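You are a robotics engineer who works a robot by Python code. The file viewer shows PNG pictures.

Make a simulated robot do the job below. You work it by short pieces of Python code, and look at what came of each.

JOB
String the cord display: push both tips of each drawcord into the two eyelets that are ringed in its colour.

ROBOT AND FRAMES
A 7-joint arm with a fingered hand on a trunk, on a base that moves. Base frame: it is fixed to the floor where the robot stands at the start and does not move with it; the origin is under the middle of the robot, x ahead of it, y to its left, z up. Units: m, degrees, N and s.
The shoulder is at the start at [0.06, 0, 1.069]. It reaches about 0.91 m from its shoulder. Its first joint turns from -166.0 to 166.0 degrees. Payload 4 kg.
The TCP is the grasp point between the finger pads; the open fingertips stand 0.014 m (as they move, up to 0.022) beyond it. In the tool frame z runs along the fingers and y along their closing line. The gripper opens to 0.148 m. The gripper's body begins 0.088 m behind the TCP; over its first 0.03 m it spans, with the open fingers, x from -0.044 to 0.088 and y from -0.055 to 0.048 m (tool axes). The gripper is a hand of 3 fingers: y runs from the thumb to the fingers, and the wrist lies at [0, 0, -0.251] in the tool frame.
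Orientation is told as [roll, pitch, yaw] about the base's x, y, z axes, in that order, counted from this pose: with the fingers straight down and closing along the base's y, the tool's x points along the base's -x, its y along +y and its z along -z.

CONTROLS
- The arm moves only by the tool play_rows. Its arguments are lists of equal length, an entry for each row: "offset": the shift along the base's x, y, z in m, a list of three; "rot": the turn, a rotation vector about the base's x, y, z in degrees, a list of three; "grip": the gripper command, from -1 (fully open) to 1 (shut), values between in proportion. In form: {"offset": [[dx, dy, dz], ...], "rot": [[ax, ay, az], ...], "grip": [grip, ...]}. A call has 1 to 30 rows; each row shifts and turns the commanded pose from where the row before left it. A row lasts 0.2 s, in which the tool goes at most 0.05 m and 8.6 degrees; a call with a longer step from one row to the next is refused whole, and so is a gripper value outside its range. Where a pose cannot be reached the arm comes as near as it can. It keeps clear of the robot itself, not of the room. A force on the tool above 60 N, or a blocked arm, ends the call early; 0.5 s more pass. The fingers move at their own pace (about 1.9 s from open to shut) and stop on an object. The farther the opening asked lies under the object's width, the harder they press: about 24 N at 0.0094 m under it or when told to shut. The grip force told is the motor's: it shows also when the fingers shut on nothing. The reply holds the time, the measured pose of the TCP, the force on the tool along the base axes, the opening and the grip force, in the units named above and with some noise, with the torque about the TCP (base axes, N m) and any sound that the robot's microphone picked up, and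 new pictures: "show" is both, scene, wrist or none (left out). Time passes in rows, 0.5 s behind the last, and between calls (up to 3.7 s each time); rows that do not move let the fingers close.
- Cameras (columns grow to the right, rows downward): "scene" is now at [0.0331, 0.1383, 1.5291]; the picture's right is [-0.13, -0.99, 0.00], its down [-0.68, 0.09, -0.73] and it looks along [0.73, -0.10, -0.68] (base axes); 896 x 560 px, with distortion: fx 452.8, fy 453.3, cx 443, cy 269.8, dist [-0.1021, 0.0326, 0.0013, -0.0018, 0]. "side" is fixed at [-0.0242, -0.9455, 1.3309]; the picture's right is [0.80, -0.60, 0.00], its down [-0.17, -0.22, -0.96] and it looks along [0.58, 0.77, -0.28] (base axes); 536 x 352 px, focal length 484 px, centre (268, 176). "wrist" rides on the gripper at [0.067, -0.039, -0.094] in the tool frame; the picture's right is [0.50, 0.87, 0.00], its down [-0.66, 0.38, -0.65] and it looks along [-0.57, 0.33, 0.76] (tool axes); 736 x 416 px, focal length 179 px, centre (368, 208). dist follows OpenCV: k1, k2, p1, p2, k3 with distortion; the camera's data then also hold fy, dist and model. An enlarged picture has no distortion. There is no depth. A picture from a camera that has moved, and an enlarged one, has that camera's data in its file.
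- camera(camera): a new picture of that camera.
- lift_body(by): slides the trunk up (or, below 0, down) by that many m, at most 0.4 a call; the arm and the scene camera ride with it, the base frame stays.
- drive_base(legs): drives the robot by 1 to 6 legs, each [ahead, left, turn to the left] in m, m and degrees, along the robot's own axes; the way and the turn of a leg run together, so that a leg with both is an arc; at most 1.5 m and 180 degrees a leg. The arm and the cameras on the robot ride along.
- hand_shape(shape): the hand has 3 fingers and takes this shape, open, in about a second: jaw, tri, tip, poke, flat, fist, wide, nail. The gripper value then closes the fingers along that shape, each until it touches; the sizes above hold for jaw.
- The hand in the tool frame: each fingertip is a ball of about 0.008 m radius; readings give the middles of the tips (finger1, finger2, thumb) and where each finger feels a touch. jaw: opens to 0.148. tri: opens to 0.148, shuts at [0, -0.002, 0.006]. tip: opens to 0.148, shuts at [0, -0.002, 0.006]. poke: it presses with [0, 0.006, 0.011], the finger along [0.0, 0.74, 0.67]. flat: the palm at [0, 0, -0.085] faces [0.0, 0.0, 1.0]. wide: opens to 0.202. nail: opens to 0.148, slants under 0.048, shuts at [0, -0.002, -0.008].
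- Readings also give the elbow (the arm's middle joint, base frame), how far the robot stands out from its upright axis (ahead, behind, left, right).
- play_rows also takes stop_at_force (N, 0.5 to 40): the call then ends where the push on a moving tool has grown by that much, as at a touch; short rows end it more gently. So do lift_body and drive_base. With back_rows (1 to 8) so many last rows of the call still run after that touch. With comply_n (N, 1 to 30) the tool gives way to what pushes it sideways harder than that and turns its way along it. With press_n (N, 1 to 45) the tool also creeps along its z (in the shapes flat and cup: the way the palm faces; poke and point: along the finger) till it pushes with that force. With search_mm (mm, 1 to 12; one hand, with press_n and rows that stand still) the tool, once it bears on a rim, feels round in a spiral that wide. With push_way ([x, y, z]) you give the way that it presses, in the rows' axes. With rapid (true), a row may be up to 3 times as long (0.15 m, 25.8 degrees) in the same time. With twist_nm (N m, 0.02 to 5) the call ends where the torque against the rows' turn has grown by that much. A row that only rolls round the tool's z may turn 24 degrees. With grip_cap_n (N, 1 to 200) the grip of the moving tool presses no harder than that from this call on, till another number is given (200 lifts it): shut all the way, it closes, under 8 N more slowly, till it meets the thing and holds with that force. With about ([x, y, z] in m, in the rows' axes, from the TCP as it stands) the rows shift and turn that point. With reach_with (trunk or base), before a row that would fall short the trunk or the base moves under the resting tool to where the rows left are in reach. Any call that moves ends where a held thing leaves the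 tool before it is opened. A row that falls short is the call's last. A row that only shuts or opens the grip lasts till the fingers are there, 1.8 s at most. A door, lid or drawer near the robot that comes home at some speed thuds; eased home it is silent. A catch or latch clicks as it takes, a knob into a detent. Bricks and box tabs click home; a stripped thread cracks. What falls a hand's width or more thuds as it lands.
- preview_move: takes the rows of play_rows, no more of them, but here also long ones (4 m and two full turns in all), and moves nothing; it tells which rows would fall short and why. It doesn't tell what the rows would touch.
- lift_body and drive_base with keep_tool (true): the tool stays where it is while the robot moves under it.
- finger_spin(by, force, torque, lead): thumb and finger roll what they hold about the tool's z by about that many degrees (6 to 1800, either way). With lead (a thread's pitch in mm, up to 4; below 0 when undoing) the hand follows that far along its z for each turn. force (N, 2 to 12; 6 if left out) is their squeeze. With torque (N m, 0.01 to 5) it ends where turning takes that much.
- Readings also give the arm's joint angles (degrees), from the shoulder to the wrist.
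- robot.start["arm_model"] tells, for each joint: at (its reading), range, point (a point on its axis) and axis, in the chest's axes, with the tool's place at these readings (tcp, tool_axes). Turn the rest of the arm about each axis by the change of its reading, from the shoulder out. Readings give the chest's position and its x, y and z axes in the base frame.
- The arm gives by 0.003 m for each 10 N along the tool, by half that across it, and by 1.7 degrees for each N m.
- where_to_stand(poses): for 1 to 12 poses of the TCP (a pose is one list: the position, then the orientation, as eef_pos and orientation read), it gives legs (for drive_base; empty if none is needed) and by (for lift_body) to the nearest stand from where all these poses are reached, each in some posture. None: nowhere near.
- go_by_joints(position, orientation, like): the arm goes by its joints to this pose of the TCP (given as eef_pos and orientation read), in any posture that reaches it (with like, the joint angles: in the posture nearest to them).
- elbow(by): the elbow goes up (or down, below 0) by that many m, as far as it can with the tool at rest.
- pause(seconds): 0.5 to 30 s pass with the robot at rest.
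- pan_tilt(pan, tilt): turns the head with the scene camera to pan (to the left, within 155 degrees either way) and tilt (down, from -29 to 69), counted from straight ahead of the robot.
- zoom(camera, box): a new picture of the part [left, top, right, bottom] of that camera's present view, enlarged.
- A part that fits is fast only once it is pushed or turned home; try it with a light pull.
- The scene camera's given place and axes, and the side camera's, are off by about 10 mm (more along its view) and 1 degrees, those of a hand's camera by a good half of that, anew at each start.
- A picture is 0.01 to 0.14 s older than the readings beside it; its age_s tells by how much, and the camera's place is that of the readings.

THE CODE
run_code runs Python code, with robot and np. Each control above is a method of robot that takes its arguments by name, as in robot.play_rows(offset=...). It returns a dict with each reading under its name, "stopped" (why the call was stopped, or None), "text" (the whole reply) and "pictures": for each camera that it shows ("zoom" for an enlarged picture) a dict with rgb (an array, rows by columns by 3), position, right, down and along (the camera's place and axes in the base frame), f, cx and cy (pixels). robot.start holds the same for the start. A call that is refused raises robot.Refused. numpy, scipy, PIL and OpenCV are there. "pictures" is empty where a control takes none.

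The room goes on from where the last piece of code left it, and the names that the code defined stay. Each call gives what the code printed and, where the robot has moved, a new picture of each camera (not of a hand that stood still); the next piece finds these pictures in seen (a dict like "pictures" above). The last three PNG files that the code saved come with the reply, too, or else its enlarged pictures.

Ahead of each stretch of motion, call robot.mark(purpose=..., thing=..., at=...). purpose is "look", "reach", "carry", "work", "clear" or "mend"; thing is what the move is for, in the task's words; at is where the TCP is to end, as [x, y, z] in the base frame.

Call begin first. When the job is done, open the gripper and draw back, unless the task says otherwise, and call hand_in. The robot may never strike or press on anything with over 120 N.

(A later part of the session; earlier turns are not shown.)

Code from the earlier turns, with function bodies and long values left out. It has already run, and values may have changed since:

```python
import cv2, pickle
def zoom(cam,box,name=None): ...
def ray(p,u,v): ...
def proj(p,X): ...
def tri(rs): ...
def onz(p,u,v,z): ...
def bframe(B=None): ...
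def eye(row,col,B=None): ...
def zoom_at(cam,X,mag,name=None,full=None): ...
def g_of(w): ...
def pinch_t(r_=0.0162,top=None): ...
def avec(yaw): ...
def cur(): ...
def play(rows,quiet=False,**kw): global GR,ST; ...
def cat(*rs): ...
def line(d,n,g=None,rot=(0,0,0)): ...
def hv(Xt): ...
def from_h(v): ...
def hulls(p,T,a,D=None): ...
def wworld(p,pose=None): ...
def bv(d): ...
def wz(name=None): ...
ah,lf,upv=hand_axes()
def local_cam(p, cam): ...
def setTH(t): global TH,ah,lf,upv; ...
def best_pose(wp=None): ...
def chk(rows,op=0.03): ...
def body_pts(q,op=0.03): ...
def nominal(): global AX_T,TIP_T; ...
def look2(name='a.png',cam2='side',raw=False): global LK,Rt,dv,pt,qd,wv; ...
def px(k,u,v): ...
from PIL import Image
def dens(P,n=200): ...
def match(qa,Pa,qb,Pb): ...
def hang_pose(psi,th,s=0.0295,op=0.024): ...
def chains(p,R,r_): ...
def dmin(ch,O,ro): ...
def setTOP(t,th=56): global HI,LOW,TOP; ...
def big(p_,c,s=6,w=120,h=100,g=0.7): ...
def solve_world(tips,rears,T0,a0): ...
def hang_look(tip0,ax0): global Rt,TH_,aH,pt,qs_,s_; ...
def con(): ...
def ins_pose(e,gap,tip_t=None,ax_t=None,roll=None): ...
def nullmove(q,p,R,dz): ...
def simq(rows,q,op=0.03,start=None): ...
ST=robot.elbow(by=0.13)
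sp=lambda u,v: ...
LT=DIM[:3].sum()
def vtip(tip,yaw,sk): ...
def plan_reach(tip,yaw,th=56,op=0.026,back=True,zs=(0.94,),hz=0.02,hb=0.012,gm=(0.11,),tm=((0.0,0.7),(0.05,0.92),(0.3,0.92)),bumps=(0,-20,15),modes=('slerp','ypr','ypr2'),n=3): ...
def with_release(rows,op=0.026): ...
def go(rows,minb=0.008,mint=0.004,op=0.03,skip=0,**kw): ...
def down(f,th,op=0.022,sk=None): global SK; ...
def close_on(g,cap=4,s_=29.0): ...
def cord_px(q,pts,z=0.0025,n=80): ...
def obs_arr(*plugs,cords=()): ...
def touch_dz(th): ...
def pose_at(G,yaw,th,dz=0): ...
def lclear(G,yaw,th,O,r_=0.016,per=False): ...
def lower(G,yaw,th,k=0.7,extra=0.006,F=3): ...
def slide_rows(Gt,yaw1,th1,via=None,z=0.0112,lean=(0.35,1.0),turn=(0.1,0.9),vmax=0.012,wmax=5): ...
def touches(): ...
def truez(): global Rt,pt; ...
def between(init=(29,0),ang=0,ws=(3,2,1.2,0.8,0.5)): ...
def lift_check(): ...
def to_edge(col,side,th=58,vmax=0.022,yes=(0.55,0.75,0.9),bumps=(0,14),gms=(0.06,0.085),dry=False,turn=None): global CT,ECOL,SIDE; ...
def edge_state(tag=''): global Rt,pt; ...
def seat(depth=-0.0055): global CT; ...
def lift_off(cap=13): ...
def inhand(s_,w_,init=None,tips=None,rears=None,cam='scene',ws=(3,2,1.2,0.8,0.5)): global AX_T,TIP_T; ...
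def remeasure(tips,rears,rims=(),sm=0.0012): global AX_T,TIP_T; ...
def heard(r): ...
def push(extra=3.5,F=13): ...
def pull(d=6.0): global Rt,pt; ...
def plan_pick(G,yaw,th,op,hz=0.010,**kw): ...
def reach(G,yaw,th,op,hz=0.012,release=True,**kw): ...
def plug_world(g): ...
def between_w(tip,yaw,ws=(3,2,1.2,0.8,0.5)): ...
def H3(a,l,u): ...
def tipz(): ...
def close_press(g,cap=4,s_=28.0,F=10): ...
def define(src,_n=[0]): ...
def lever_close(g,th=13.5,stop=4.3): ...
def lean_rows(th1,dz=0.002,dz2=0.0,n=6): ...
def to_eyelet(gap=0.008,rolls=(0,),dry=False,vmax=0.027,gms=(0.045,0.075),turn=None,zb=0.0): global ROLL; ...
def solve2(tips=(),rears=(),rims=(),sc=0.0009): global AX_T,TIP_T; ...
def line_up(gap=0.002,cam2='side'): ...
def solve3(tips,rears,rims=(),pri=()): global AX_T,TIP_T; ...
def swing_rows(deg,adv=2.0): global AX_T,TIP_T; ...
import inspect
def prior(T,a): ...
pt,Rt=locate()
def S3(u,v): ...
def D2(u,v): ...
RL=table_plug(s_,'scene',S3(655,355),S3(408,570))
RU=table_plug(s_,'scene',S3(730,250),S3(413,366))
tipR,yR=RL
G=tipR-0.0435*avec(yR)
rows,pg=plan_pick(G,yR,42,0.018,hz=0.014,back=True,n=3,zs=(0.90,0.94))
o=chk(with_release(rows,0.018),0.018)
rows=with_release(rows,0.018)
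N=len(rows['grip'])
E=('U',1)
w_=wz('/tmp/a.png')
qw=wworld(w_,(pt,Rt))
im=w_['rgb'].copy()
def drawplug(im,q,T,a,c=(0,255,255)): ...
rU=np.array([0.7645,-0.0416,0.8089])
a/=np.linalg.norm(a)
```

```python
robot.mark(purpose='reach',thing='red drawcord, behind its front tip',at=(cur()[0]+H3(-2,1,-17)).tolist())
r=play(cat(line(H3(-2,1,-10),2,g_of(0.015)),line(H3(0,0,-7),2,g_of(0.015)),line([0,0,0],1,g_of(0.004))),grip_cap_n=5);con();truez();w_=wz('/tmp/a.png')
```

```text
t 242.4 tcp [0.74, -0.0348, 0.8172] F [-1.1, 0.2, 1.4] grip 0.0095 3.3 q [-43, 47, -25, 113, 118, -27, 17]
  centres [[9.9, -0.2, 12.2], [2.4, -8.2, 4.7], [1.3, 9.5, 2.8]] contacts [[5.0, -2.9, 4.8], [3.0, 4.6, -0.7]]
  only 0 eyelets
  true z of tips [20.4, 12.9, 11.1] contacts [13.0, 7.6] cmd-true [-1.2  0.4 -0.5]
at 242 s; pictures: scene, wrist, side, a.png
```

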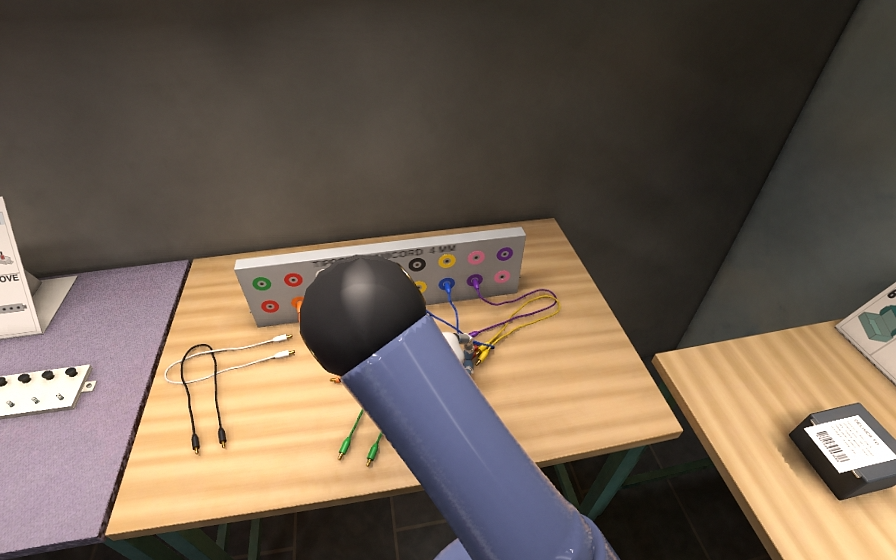

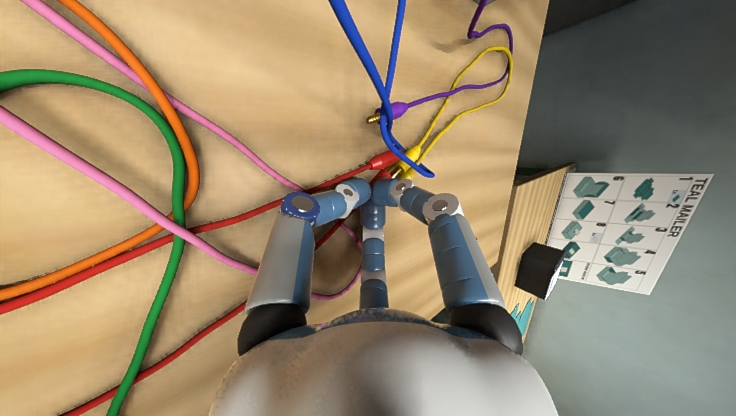

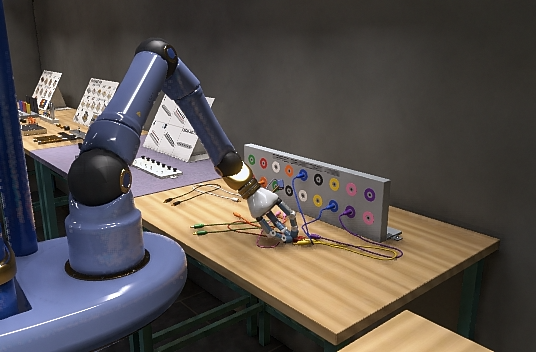

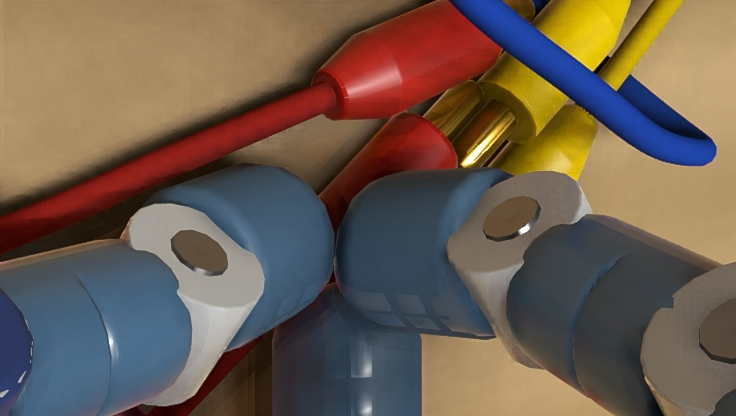

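```python
print(ST['touch'])
r=play(cat(line(H3(-1,0,-1.5),1,g_of(0.011)),line(H3(0,0,-2.5),1,g_of(0.011)),line(H3(0,0,-0.8),1,g_of(0.005))),grip_cap_n=5);con();truez();w_=wz('/tmp/a.png');print(ST['touch'])
```

```text
[None, [-0.0025, 0.0019, 0.0056], [-0.0032, -0.0072, 0.0083]]
t 243.8 tcp [0.7382, -0.0336, 0.8145] F [1.1, -0.1, 6.7] grip 0.011 5.2 q [-43, 48, -25, 113, 117, -26, 18]
  centres [[14.0, -0.4, 13.0], [1.5, -9.4, 4.2], [1.4, 8.2, 3.4]] contacts [[18.1, -0.4, 5.7], [5.0, -3.6, 0.7], [5.1, 5.3, -4.3]]
  only 0 eyelets
  true z of tips [18.5, 9.6, 8.9] contacts [11.2, 6.1, 1.2] cmd-true [ 0.2 -0.6 -2.4]
[[0.0077, 0.0049, 0.0137], [-0.0052, 0.0011, 0.0086], [-0.0036, -0.0082, 0.0124]]
at 244 s; pictures: scene, wrist, side, a.png
```

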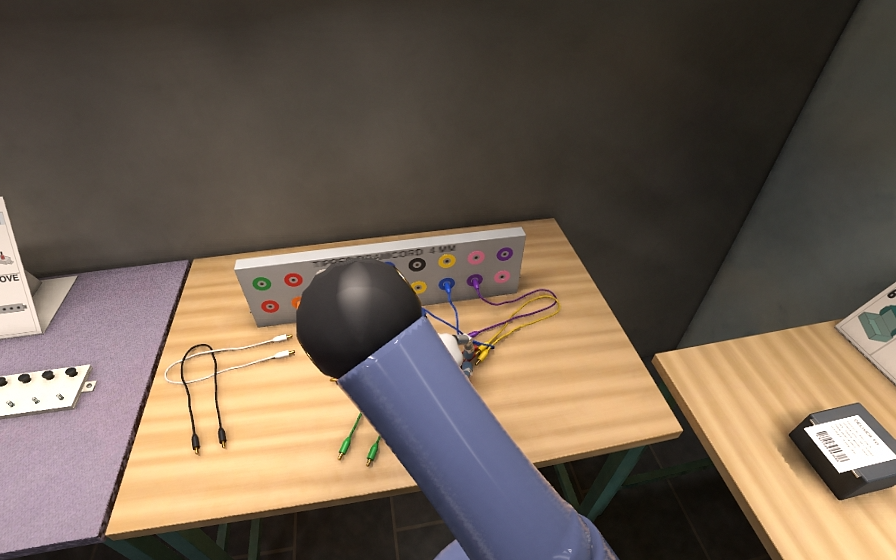

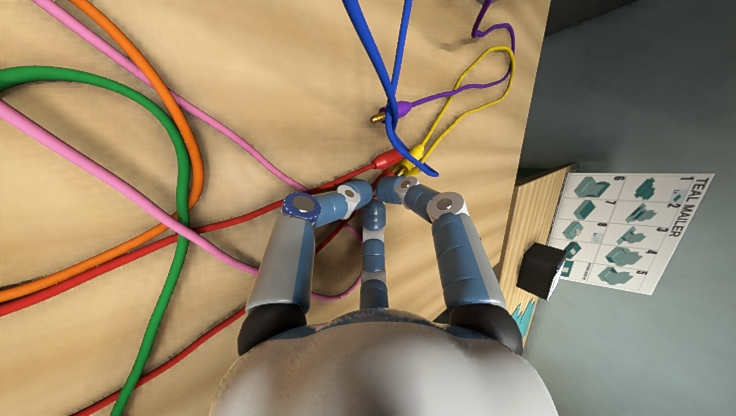

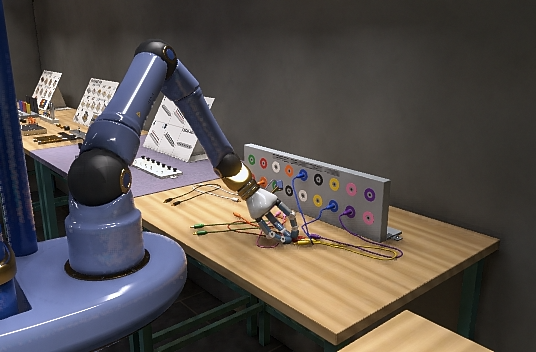

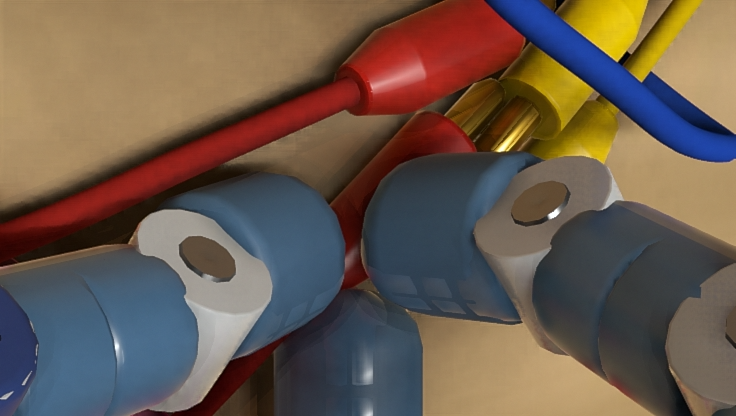

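```python
robot.mark(purpose='carry',thing='red drawcord tip, out of the cluster',at=(cur()[0]+H3(-21,-2,2)).tolist())
r=play(cat(line(H3(-2,0,2.2),1),line(H3(-19,-2,0.3),3)));con();truez();w_=wz('/tmp/a.png');s_=zoom('scene',[380,305,529,398],'/tmp/b.png')
```

```text
t 245.0 tcp [0.7228, -0.0198, 0.8164] F [0.6, -0.7, 4.1] grip 0.0103 5.8 q [-46, 47, -25, 115, 118, -28, 19]
  centres [[11.6, 0.1, 12.6], [1.7, -6.9, 5.7], [1.4, 8.2, 3.4]] contacts [[15.2, 0.4, 6.3]]
  only 0 eyelets
  true z of tips [19.4, 12.4, 10.2] contacts [13.1] cmd-true [ 0.6  1.8 -1.2]
at 246 s; pictures: scene, wrist, side, a.png, b.png
```

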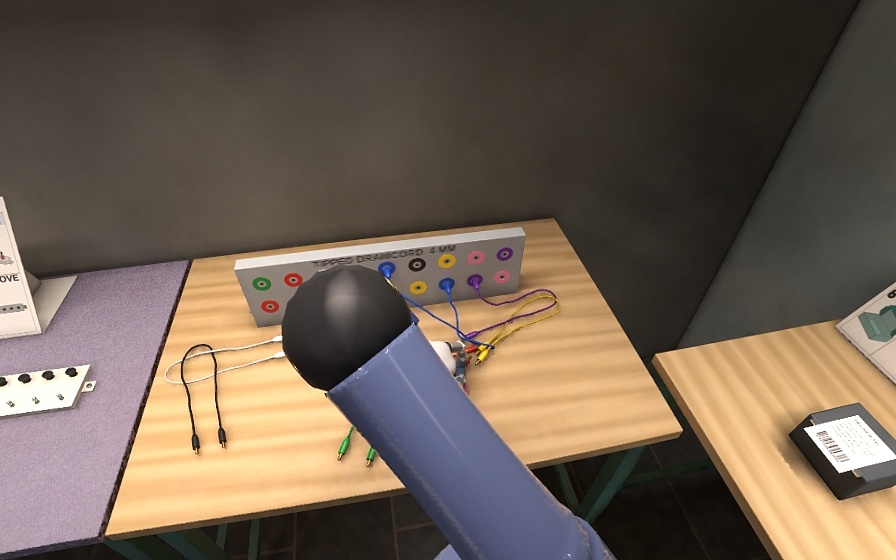

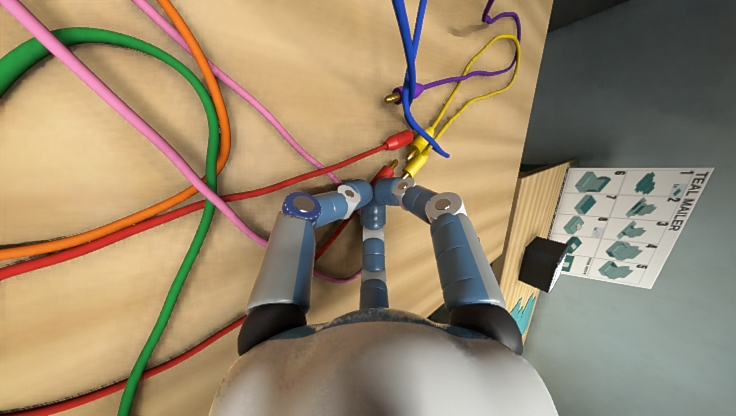

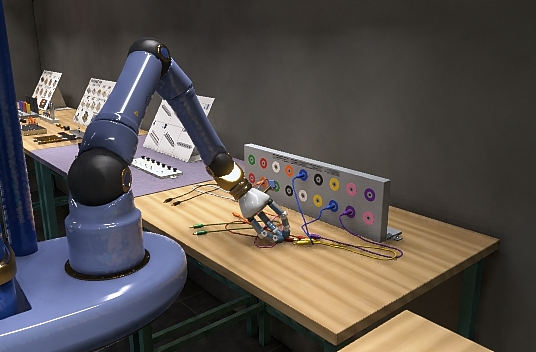

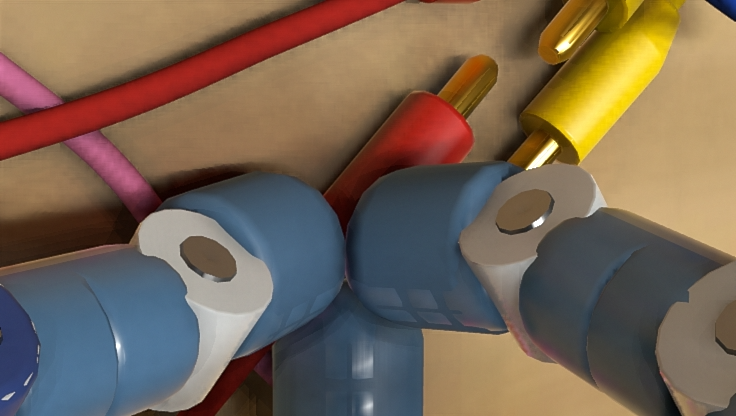

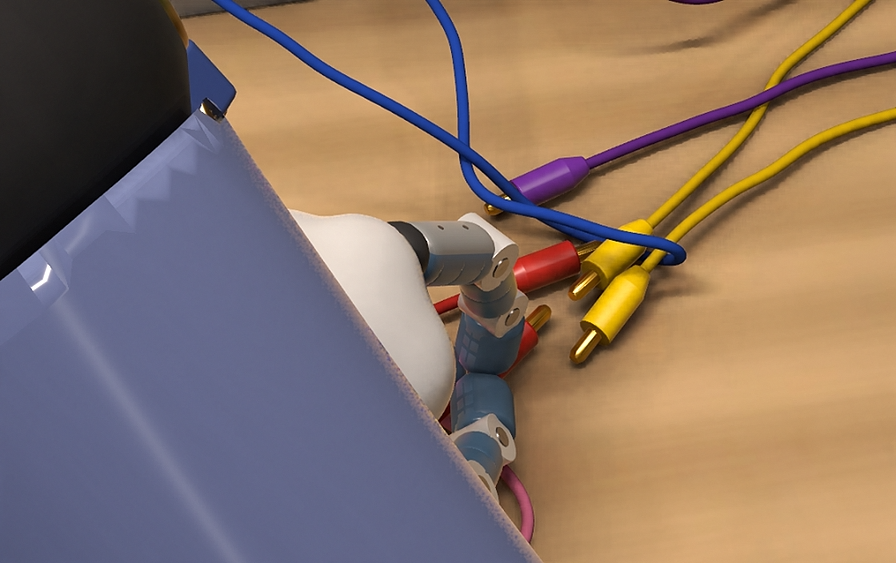

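```python
qw=wworld(w_,(pt,Rt));qs=local_cam(s_,'scene');tipR,e=tri([ray(qw,490,62),ray(qs,547,310)]);print(tipR,e,hv(Rt.T@(tipR-pt)))
define('''
def upright(tip,yaw,z=0.021,op=0.019,th=13.5,up=0.006,s=0.0305):
    p,R=cur();R2=toolR(yaw,th,TOP);G_=np.r_[tip[:2],ZT+z]-s*avec(yaw)+(p-pt)*[1,1,0];G0=p+R@pinch_t();R1=slerpR(R,R2,0.12)
    rows=mkrows([(G0+[0,0,up]-R1@pinch_t(),R1),(G_-R2@pinch_t(),R2)],vmax=0.012,wmax=7.5);rows['grip']=[g_of(op)]*len(rows['grip'])
    robot.mark(purpose='reach',thing=COL+' drawcord tip',at=(G_-R2@pinch_t()).tolist())
    go(rows,minb=0.004,mint=-0.002,op=op,grip_cap_n=4);setTH(th);truez()
''')
upright(tipR,-53);g=between_w(tipR,-53);print(hv(g['T']),hv(g['T']-g['a']*0.029),g['n'])
```

```text
[ 0.7526 -0.0527  0.8067] [np.float64(2.1387783245810973e-05), np.float64(2.1387783245802743e-05)] [46.2  2.4 -0.2]
  rows 5 clear board 0.079 table 0.001 ik True min|q6| 28 end [-4, 39, 7, 104, 150, -34, -32]
t 247.6 tcp [0.7372, -0.0333, 0.8286] F [1.1, -0.5, -0.5] grip 0.0185 0.1 q [-2, 39, 10, 104, 146, -35, -29]
  only 0 eyelets
  true z of tips [28.3, 21.1, 21.2] contacts [] cmd-true [ 0.6  1.3 -0.7]
tip [ 35.3  -1.  -16.1] at 27 [  8.5  -4.8 -16.1] yaw 8.0 pitch 0.0 57 47 
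[ 35.3  -1.  -16.1] [  6.5  -5.1 -16.1] 57
at 248 s; pictures: scene, wrist, side, a.png
```

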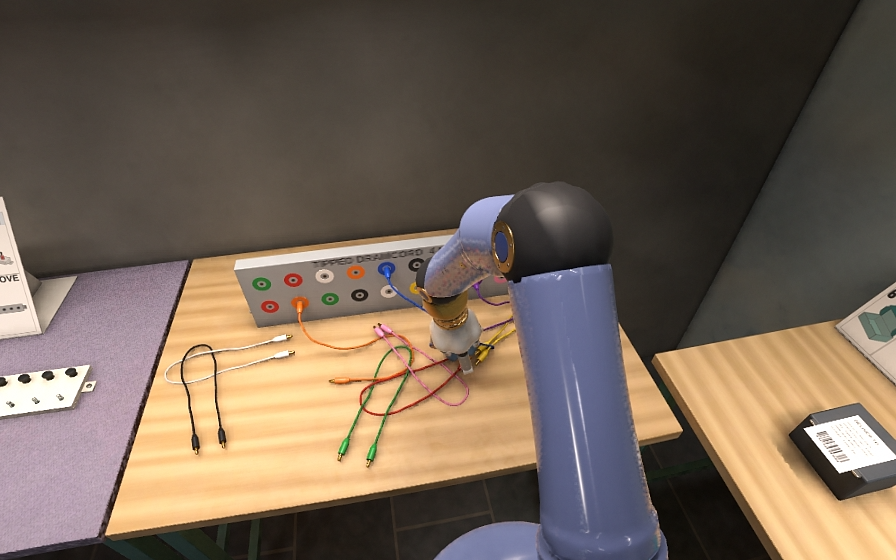

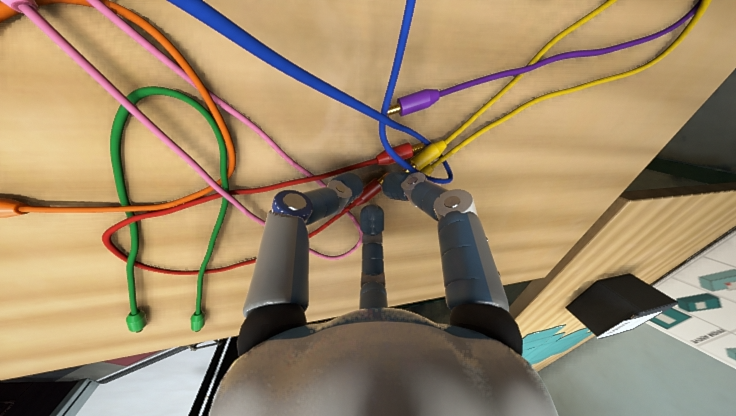

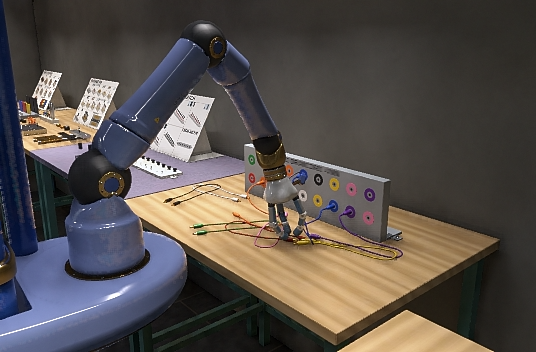

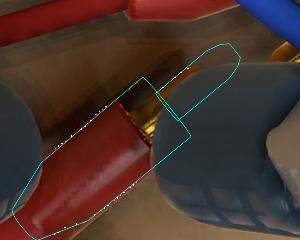

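```python
w_=wz();d_=zoom_at('side',tipR,6);qw=wworld(w_,(pt,Rt));qd=local_cam(d_,'side')
Image.fromarray((255*(w_['rgb']/255)**0.6).astype('uint8')).save('/tmp/a.png'); Image.fromarray(big(d_,proj(qd,tipR-0.02*avec(-50))[0],5,180,110)).save('/tmp/b.png')
```

```text
origin 134 114 5
at 248 s; pictures: a.png, b.png
```

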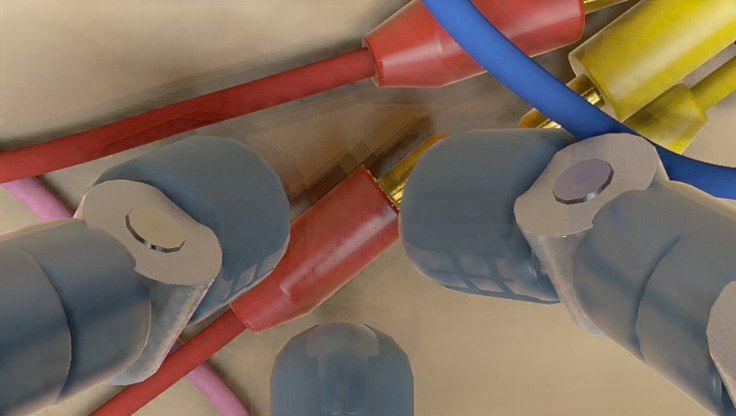

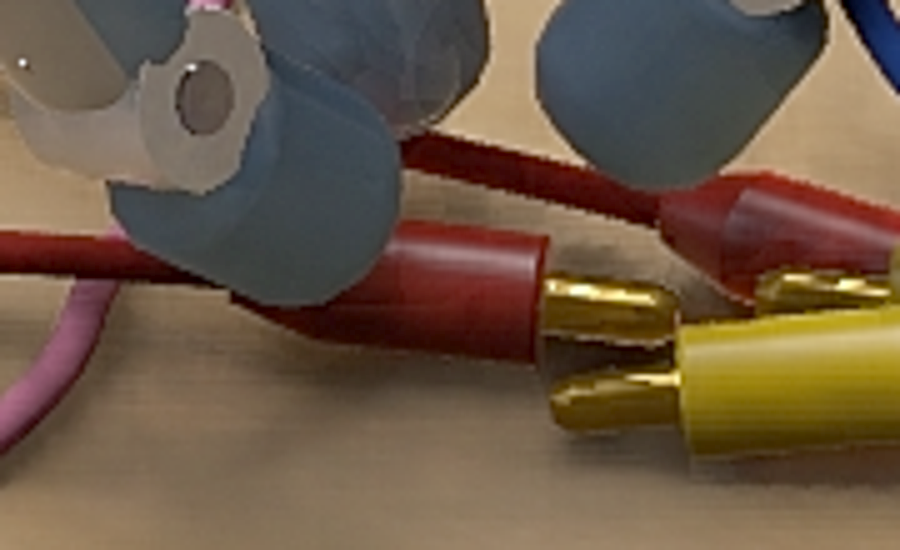

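```python
define('''
def clickfit(w_,rear,front,ws=(1.0,0.7,0.5),h=0.0056):
    qw=wworld(w_,(pt,Rt));A=onz(qw,*front,ZT+h);B=onz(qw,*rear,ZT+h);a=(A-B)/np.linalg.norm(A-B);T=(A+B)/2+a*(LT-0.0135)
    print('  sleeve len %.1f (27.1)'%(np.linalg.norm(A-B)*1000),'tip',hv(Rt.T@(T-pt)),'yaw %.1f'%yawof(a))
    w2=dict(w_);w2['rgb']=(255*(w_['rgb']/255)**0.7).astype('uint8');h_=hv(Rt.T@(T-pt));z=ZT+h-(pt+Rt@pinch_t())[2];s=np.radians(yawof(a)-ypr(Rt)[0])
    g=fit_hand(w2,z,init=(h_[0],h_[1],z*1000),ax=(np.cos(s),np.sin(s),0),ws=ws);Image.fromarray(overlay(g['q'],g,None)).save('/tmp/a.png');return g
''')
g=clickfit(w_,(243,318),(381,190))
```

```text
sleeve len 28.3 (27.1) tip [ 29.3   0.3 -16.2] yaw -41.5
tip [ 29.9  -1.7 -16.1] at 27 [  3.1  -5.5 -16.1] yaw 8.1 pitch -0.0 75 61
at 248 s; pictures: a.png
```

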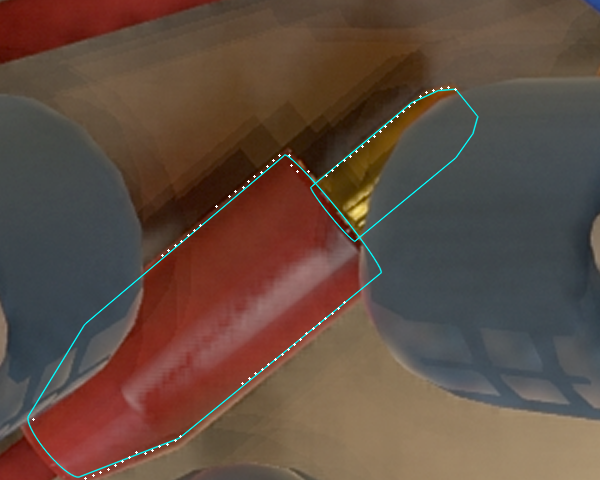

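```python
define('''
def lever_close(g,th=13.5,stop=4.3):
    p,R=cur();T=p+R@g['T'];y=yawof(R@g['a']);r_=8+(1-GR)/2*74;z0=tipz();R2=toolR(y,th,TOP)
    G_=T-avec(y)*(stop+(r_+8.1)*np.cos(np.radians(th)))/1000;G0=p+R@pinch_t();G_[2]=G0[2]-(z0-15.5)/1000;print('  shift',((G_-G0)*1000).round(1),'turn %.1f height %.1f'%(y-ypr(R)[0],z0))
    rows=cat(mkrows([(G_-R2@pinch_t(),R2)],vmax=0.006,wmax=6,ease=False),line([0,0,-0.0088],3),line([0,0,0],1,g_of(GP)),line([0,0,0],1,g_of(GP)))
    play(rows,grip_cap_n=4);setTH(th);con();truez();w_=wz();Image.fromarray((255*(w_['rgb']/255)**0.6).astype('uint8')).save('/tmp/a.png')
''')
lever_close(g)
d_=zoom_at('side',tipR,6);Image.fromarray(big(d_,proj(qd,tipR-0.02*avec(-50))[0],4,180,110)).save('/tmp/b.png')
```

```text
shift [-4.  -4.3 -5.9] turn 8.1 height 21.4
t 249.5 tcp [0.7356, -0.0365, 0.8161] F [2.1, -1.5, 6.0] grip 0.0175 4.4 q [2, 40, 13, 107, 140, -31, -33]
  centres [[23.9, 0.1, 5.5], [1.0, -12.5, 1.5], [1.1, 13.1, 1.6]] contacts [[21.5, -1.2, 0.4], [1.9, -6.3, 0.8], [-1.4, 8.5, -3.1]]
  only 0 eyelets
  true z of tips [15.8, 11.6, 11.9] contacts [10.7, 10.9, 7.1] cmd-true [-0.8  1.3 -3.9]
origin 134 114 4
at 249 s; pictures: scene, wrist, side, a.png, b.png
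```

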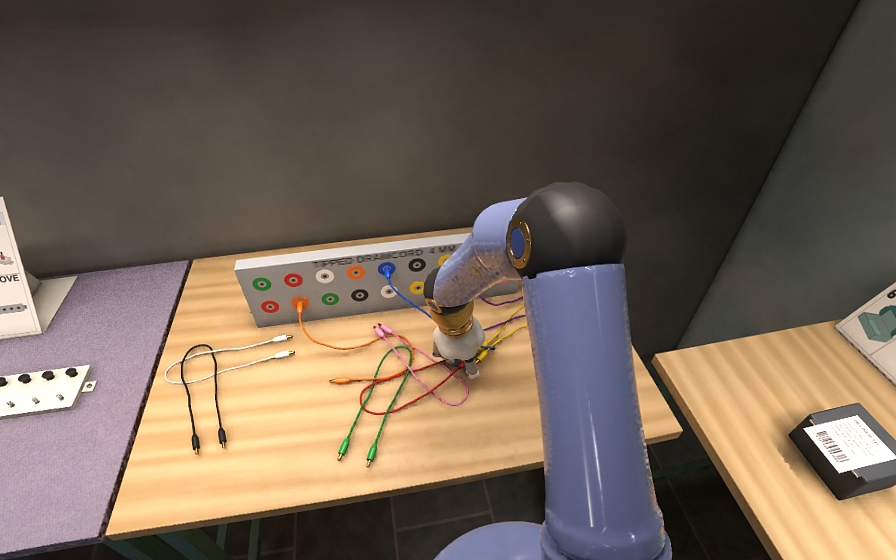

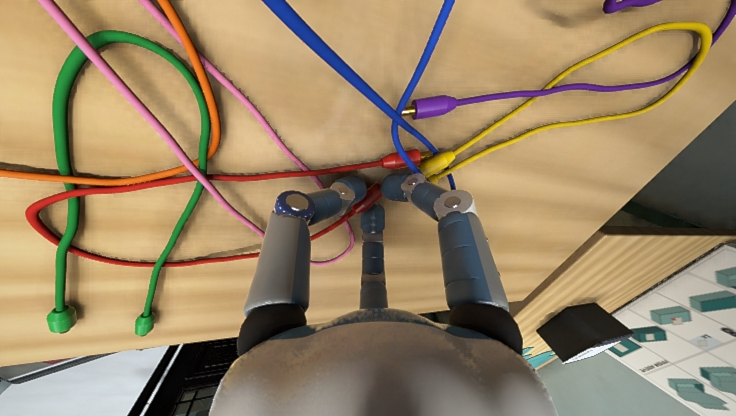

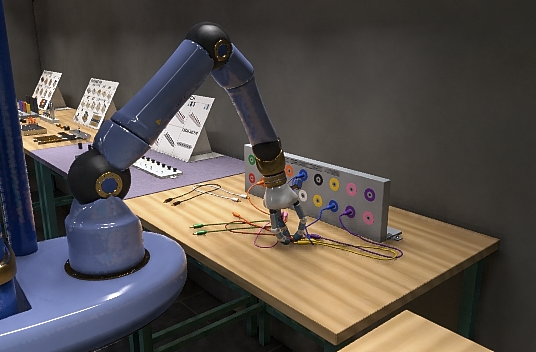

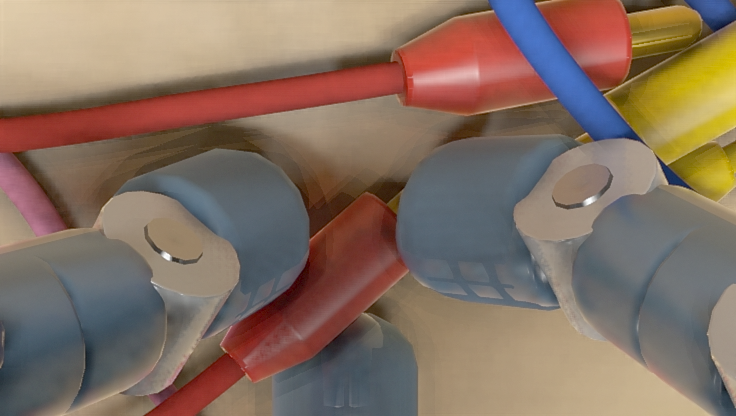

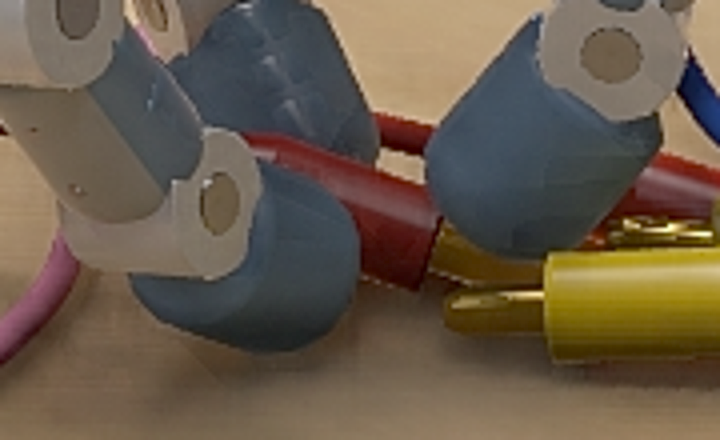

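```python
robot.mark(purpose='carry',thing='red drawcord tip',at=(cur()[0]+[0,0,0.03]).tolist())
go(lean_rows(50),minb=0.005,mint=-0.005,op=0.012);setTH(50);con();truez()
w_=wz();Image.fromarray((255*(w_['rgb']/255)**0.6).astype('uint8')).save('/tmp/a.png')
d_=zoom_at('side',tipR,6);Image.fromarray(big(d_,proj(qd,tipR-0.02*avec(-50))[0],4,180,110)).save('/tmp/b.png')
```

```text
rows 7 clear board 0.088 table -0.003 ik True min|q6| 23 end [-50, 50, -28, 119, 97, -28, 39]
t 251.3 tcp [0.7313, -0.0322, 0.8186] F [-0.4, 0.5, -0.3] grip 0.0154 3.1 q [-48, 49, -26, 119, 94, -29, 40]
  centres [[10.9, -0.6, 16.6], [-0.1, -12.5, 1.8], [-0.7, 12.7, 0.7]] contacts [[-0.5, -5.0, 1.8], [1.2, 8.0, -0.4]]
  only 0 eyelets
  true z of tips [25.6, 10.8, 9.8] contacts [10.9, 8.7] cmd-true [-0.   0.4 -1.2]
origin 134 114 4
at 251 s; pictures: scene, wrist, side, a.png, b.png
```

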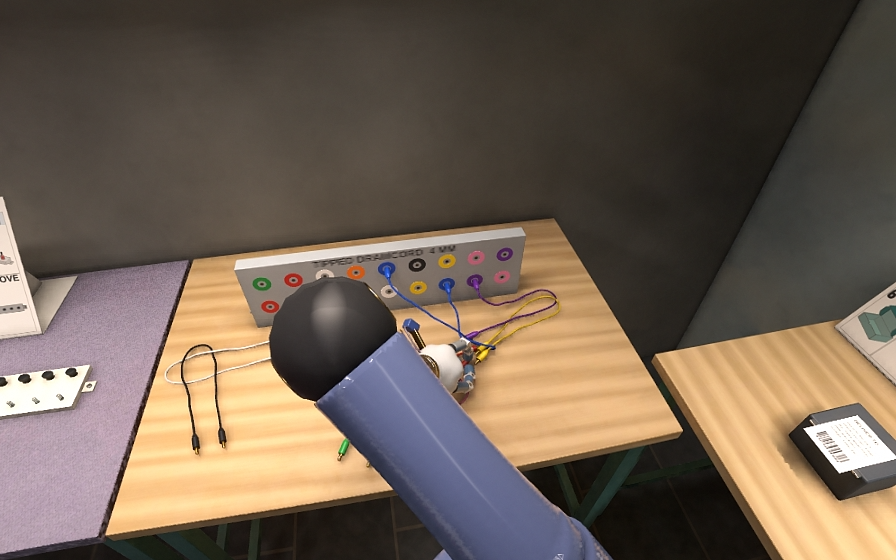

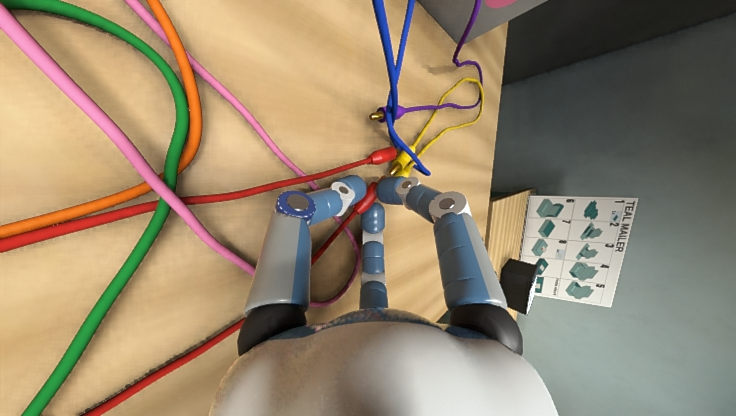

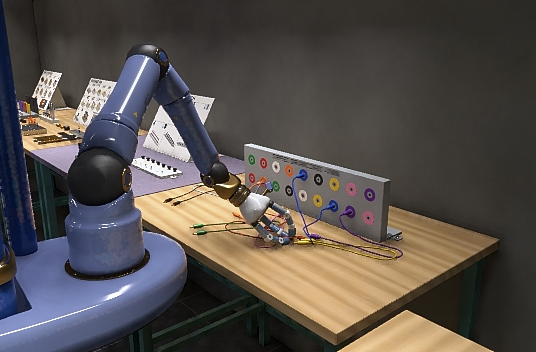

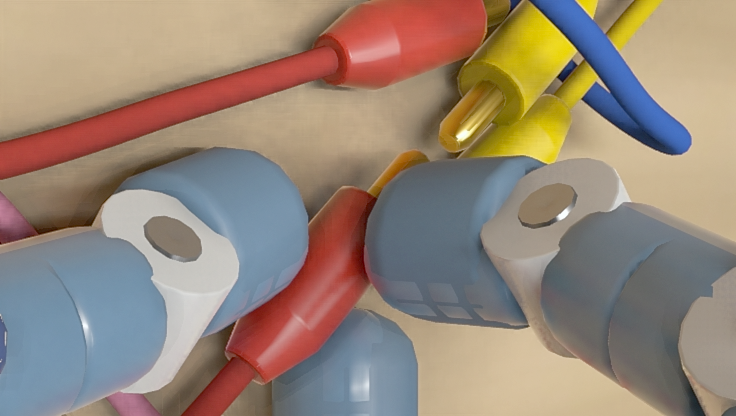

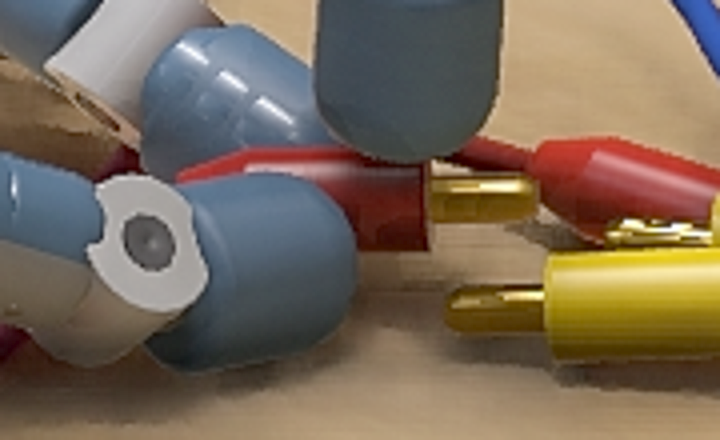

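```python
qw=wworld(w_,(pt,Rt));qd=local_cam(d_,'side')
T0,a0=solve_world([(qw,(418,156)),(qd,(134+538/4,114+198/4))],[(qw,(246,362))],pt+Rt@(pinch_t()+from_h([28,0,1])/1000),Rt@ah)
TIP_T,AX_T=Rt.T@(T0-pt),Rt.T@a0;print(hv(TIP_T),hv(TIP_T-0.029*AX_T))
TIP_T=pinch_t()+from_h([27,0,3])/1000;AX_T=from_h([1,0,0.06]);AX_T/=np.linalg.norm(AX_T)
for rl in (25,0,-25,-45):
    rows=to_eyelet(0.012,rolls=(rl,),dry=True,gms=(0.075,))
```

```text
tip [0.1604 0.143  0.8114] axis [0.6835 0.7214 0.1118] grip pt [0.1806 0.1217 0.8081] res [ 0.   0.7 -0.8 -1.   0.6  0.  -0. ]
[29.5 -0.1  2.6] [ 0.7 -1.  -0.6]
  plan 55.1 (25, 0.05, 0.9, 0.4, 0.075)
  rows 17 clear board 0.011 table 0.012 ik True min|q6| 30 end [-46, 56, -2, 66, 118, -50, -50]
  plan 55.3 (0, 0.05, 0.9, 0, 0.075)
  rows 17 clear board 0.011 table 0.012 ik True min|q6| 26 end [-40, 46, -2, 82, 115, -26, -30]
  plan 38.5 (-25, 0.05, 0.9, 0, 0.075)
  rows 16 clear board 0.011 table 0.013 ik True min|q6| 8 end [-32, 42, -1, 93, 34, -8, 63]
  plan 52.8 (-45, 0.05, 0.9, 0.4, 0.075)
  rows 16 clear board 0.011 table 0.013 ik True min|q6| 23 end [-17, 44, 12, 99, -14, -23, 114]
at 251 s; pictures: none, as the robot has not moved
```

```python
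define('''
def carry(gap=0.012,cap=9,**kw):
    rows=to_eyelet(gap,dry=True,**kw)
    robot.mark(purpose='carry',thing=COL+' drawcord tip',at=ins_pose(E,gap)[0].tolist())
    go(rows,minb=0.002,mint=-0.002,op=0.012,grip_cap_n=cap);con();must(ntouch()>=2,'lost');look2('/tmp/a.png')
''')
TIP_T=pinch_t()+from_h([29,0,2.8])/1000;AX_T=from_h([1,0,0.09]);AX_T/=np.linalg.norm(AX_T)
carry(rolls=(0,),gms=(0.09,))
```

```text
plan 55.2 (0, 0.05, 0.9, 0, 0.09)
  rows 17 clear board 0.012 table 0.012 ik True min|q6| 27 end [-38, 46, 0, 81, 118, -28, -35]
  rows 17 clear board 0.012 table 0.012 ik True min|q6| 27 end [-38, 46, 0, 81, 118, -28, -35]
t 255.2 tcp [0.8536, 0.2858, 0.9332] F [0.0, 0.2, 0.0] grip 0.0143 4.5 q [-37, 46, 1, 81, 117, -28, -34]
  centres [[9.8, 0.1, 14.8], [1.0, -11.9, 2.3], [0.5, 11.6, 1.3]] contacts [[11.8, 0.3, 7.1], [0.6, -5.9, 2.3], [0.4, 6.0, 1.6]]
hole - tip [10.2  1.1  0.1] axis [ 1.     -0.0008  0.0025] cmd-true [-1.8  1.   0.2]
at 256 s; pictures: scene, wrist, side, a.png
```

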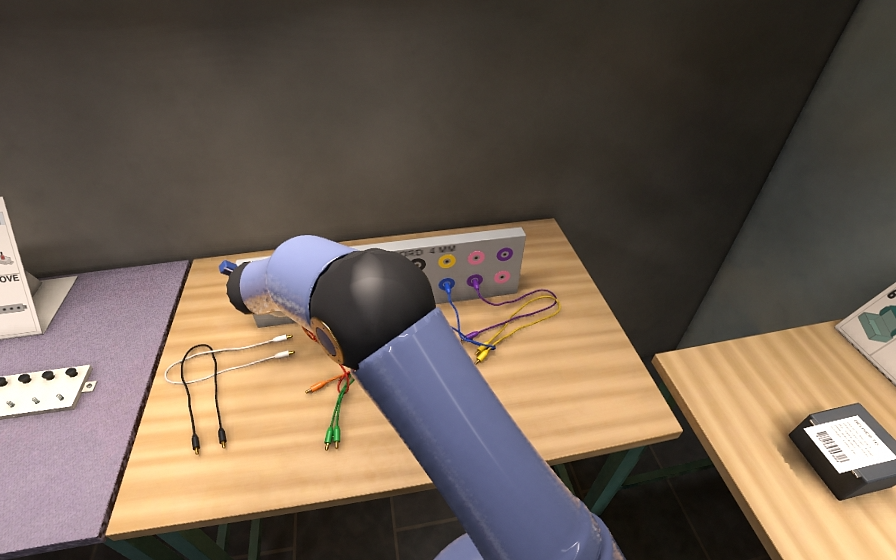

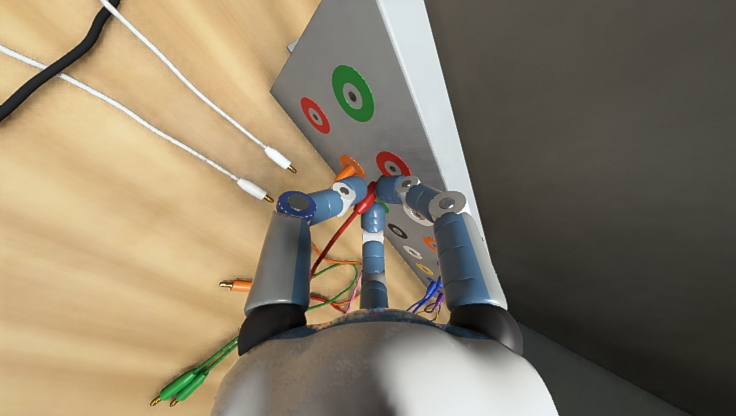

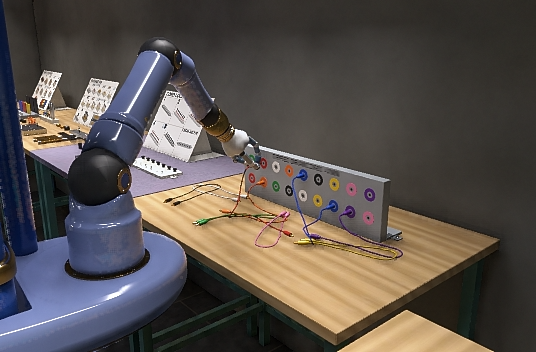

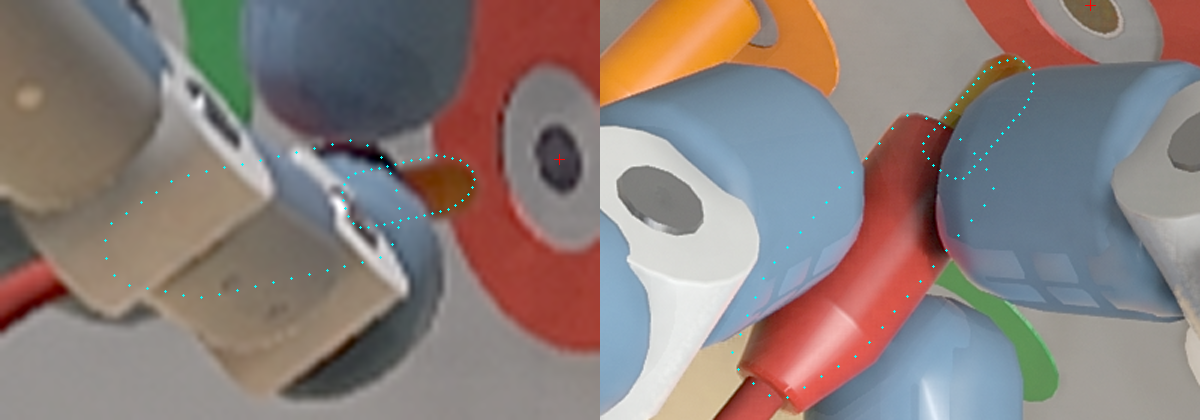

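```python
define('''
def remeasure2(tips,rears):
    global TIP_T,AX_T
    t=touches();ft=np.array(ST['fingertips']);m=(ft[LOW[0]]+ft[LOW[1]])/2
    f=solve_axis(tips=[px(*t) for t in tips],rears=[px(*t) for t in rears],init=np.r_[TIP_T*1000,AX_T[:2]/AX_T[2]],m=m,sm=0.001)
    TIP_T,AX_T=f['T'],f['a'];print('  hole-tip',bv(eye(*E)-pt-Rt@TIP_T),'axis',bv(Rt@AX_T)/1000)
''')
remeasure2([(0,476,186),(1,1020,63)],[(1,763,386)])
X,r_=body_pts(np.array(ST['joint angles']),0.0105);d=(X-eye(*E))@bframe()[0]+r_;k=np.argsort(-d)[:6];print([(bv(X[i]-eye(*E)).tolist(),r_[i]) for i in k])
d_=zoom_at('side',eye(*E)+[-0.03,0,0.02],6,'/tmp/b.png')
```

```text
tip [29.3  0.2  2.3] out 28.5 axis [0.6102 0.325  0.7225] off z 43.7 yaw 1.4 pitch 3.7 sd [0.34 0.3  0.45 0.05 0.02] res 1.5
  hole-tip [10.   1.2  0.7] axis [ 0.9995 -0.0246 -0.0222]
[([-21.3, -0.3, 34.8], np.float64(0.01)), ([-22.6, -0.3, 26.6], np.float64(0.01)), ([-24.6, -0.3, 14.1], np.float64(0.01)), ([-26.5, -0.2, 50.1], np.float64(0.01)), ([-31.7, -0.1, 65.3], np.float64(0.01)), ([-38.7, -0.1, 74.2], np.float64(0.01))]
at 256 s; pictures: b.png
```

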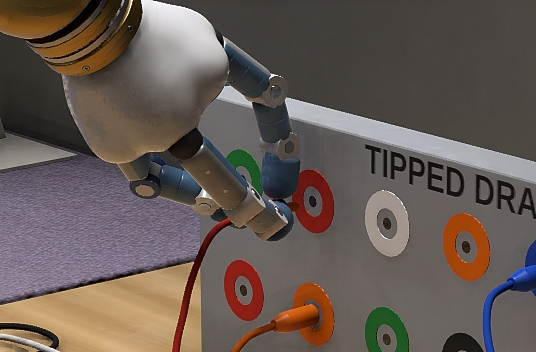

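```python
line_up(0.0015)
```

```text
t 256.6 tcp [0.8602, 0.2841, 0.9345] F [0.1, 0.0, -0.1] grip 0.0151 3.8 q [-38, 47, 0, 80, 116, -28, -32]
  centres [[9.1, -0.6, 14.9], [1.0, -11.9, 2.3], [-0.2, 11.9, 1.2]] contacts [[0.2, -6.5, 2.2], [0.2, 6.9, 0.2]]
hole - tip [ 3.3  0.  -1. ] axis [ 1.     -0.0031 -0.0016] cmd-true [ 0.1  0.9 -0.9]
at 257 s; pictures: scene, wrist, side, a.png
```

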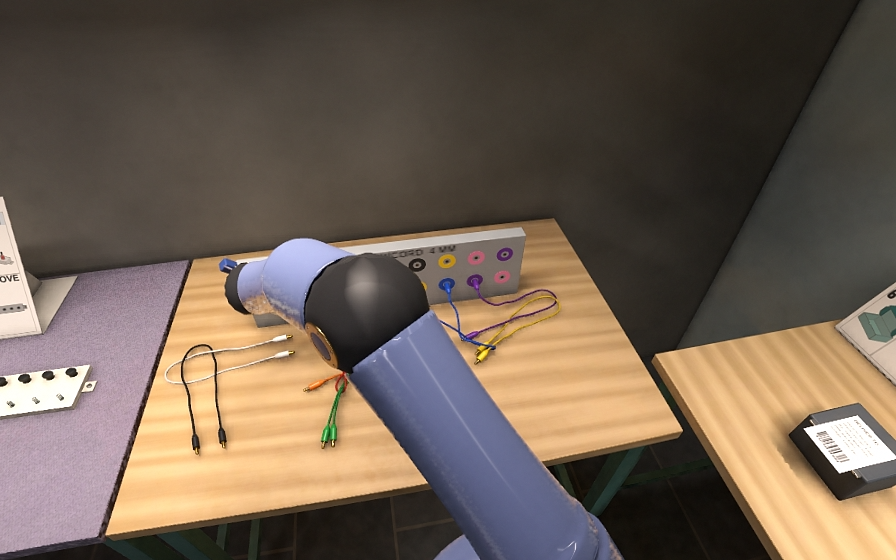

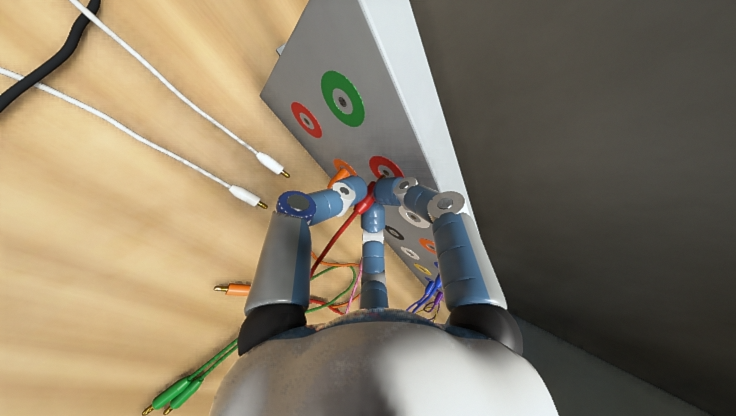

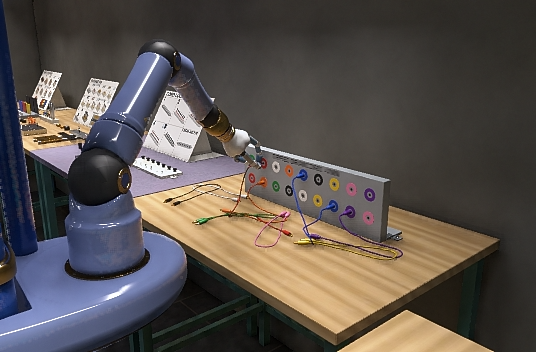

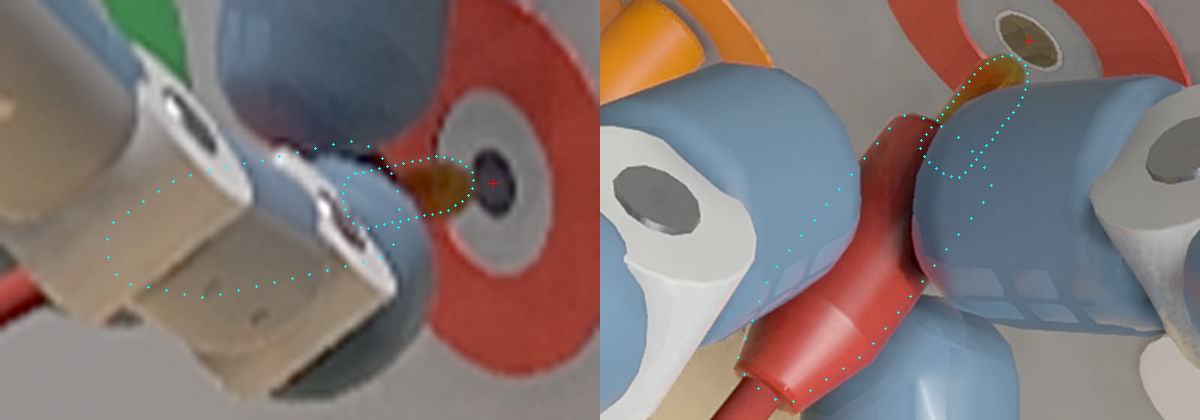

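```python
define('''
def start_in(depth=6.5,F=6,k=(1,0.8),cam2='side'):
    d=bv(eye(*E)-pt-Rt@TIP_T);L=d[0]+depth+0.7-1
    r=play(cat(line(B3(1,d[1]*k[0],d[2]*k[1]),1),line(B3(L,0,0),int(np.ceil(L/3)))),stop_at_force=F);con();print('  force',fb(),heard(r));look2('/tmp/a.png',cam2)
''')
start_in()
```

```text
t 258.1 tcp [0.8696, 0.2837, 0.9336] F [-3.6, 0.0, 2.6] grip 0.0152 9.2 q [-37, 49, 1, 77, 117, -29, -34]
  centres [[8.2, 1.2, 14.3], [1.0, -11.9, 2.3], [0.8, 11.3, 1.7]] contacts [[14.4, -0.3, 7.7], [-0.2, -6.0, 2.9], [1.3, 6.8, 2.4]]
  force [-3.6 -0.2  2.6] []
hole - tip [-7.  -0.9 -0.5] axis [ 1.     -0.0038 -0.0009] cmd-true [ 0.2 -0.  -1.1]
at 258 s; pictures: scene, wrist, side, a.png
```

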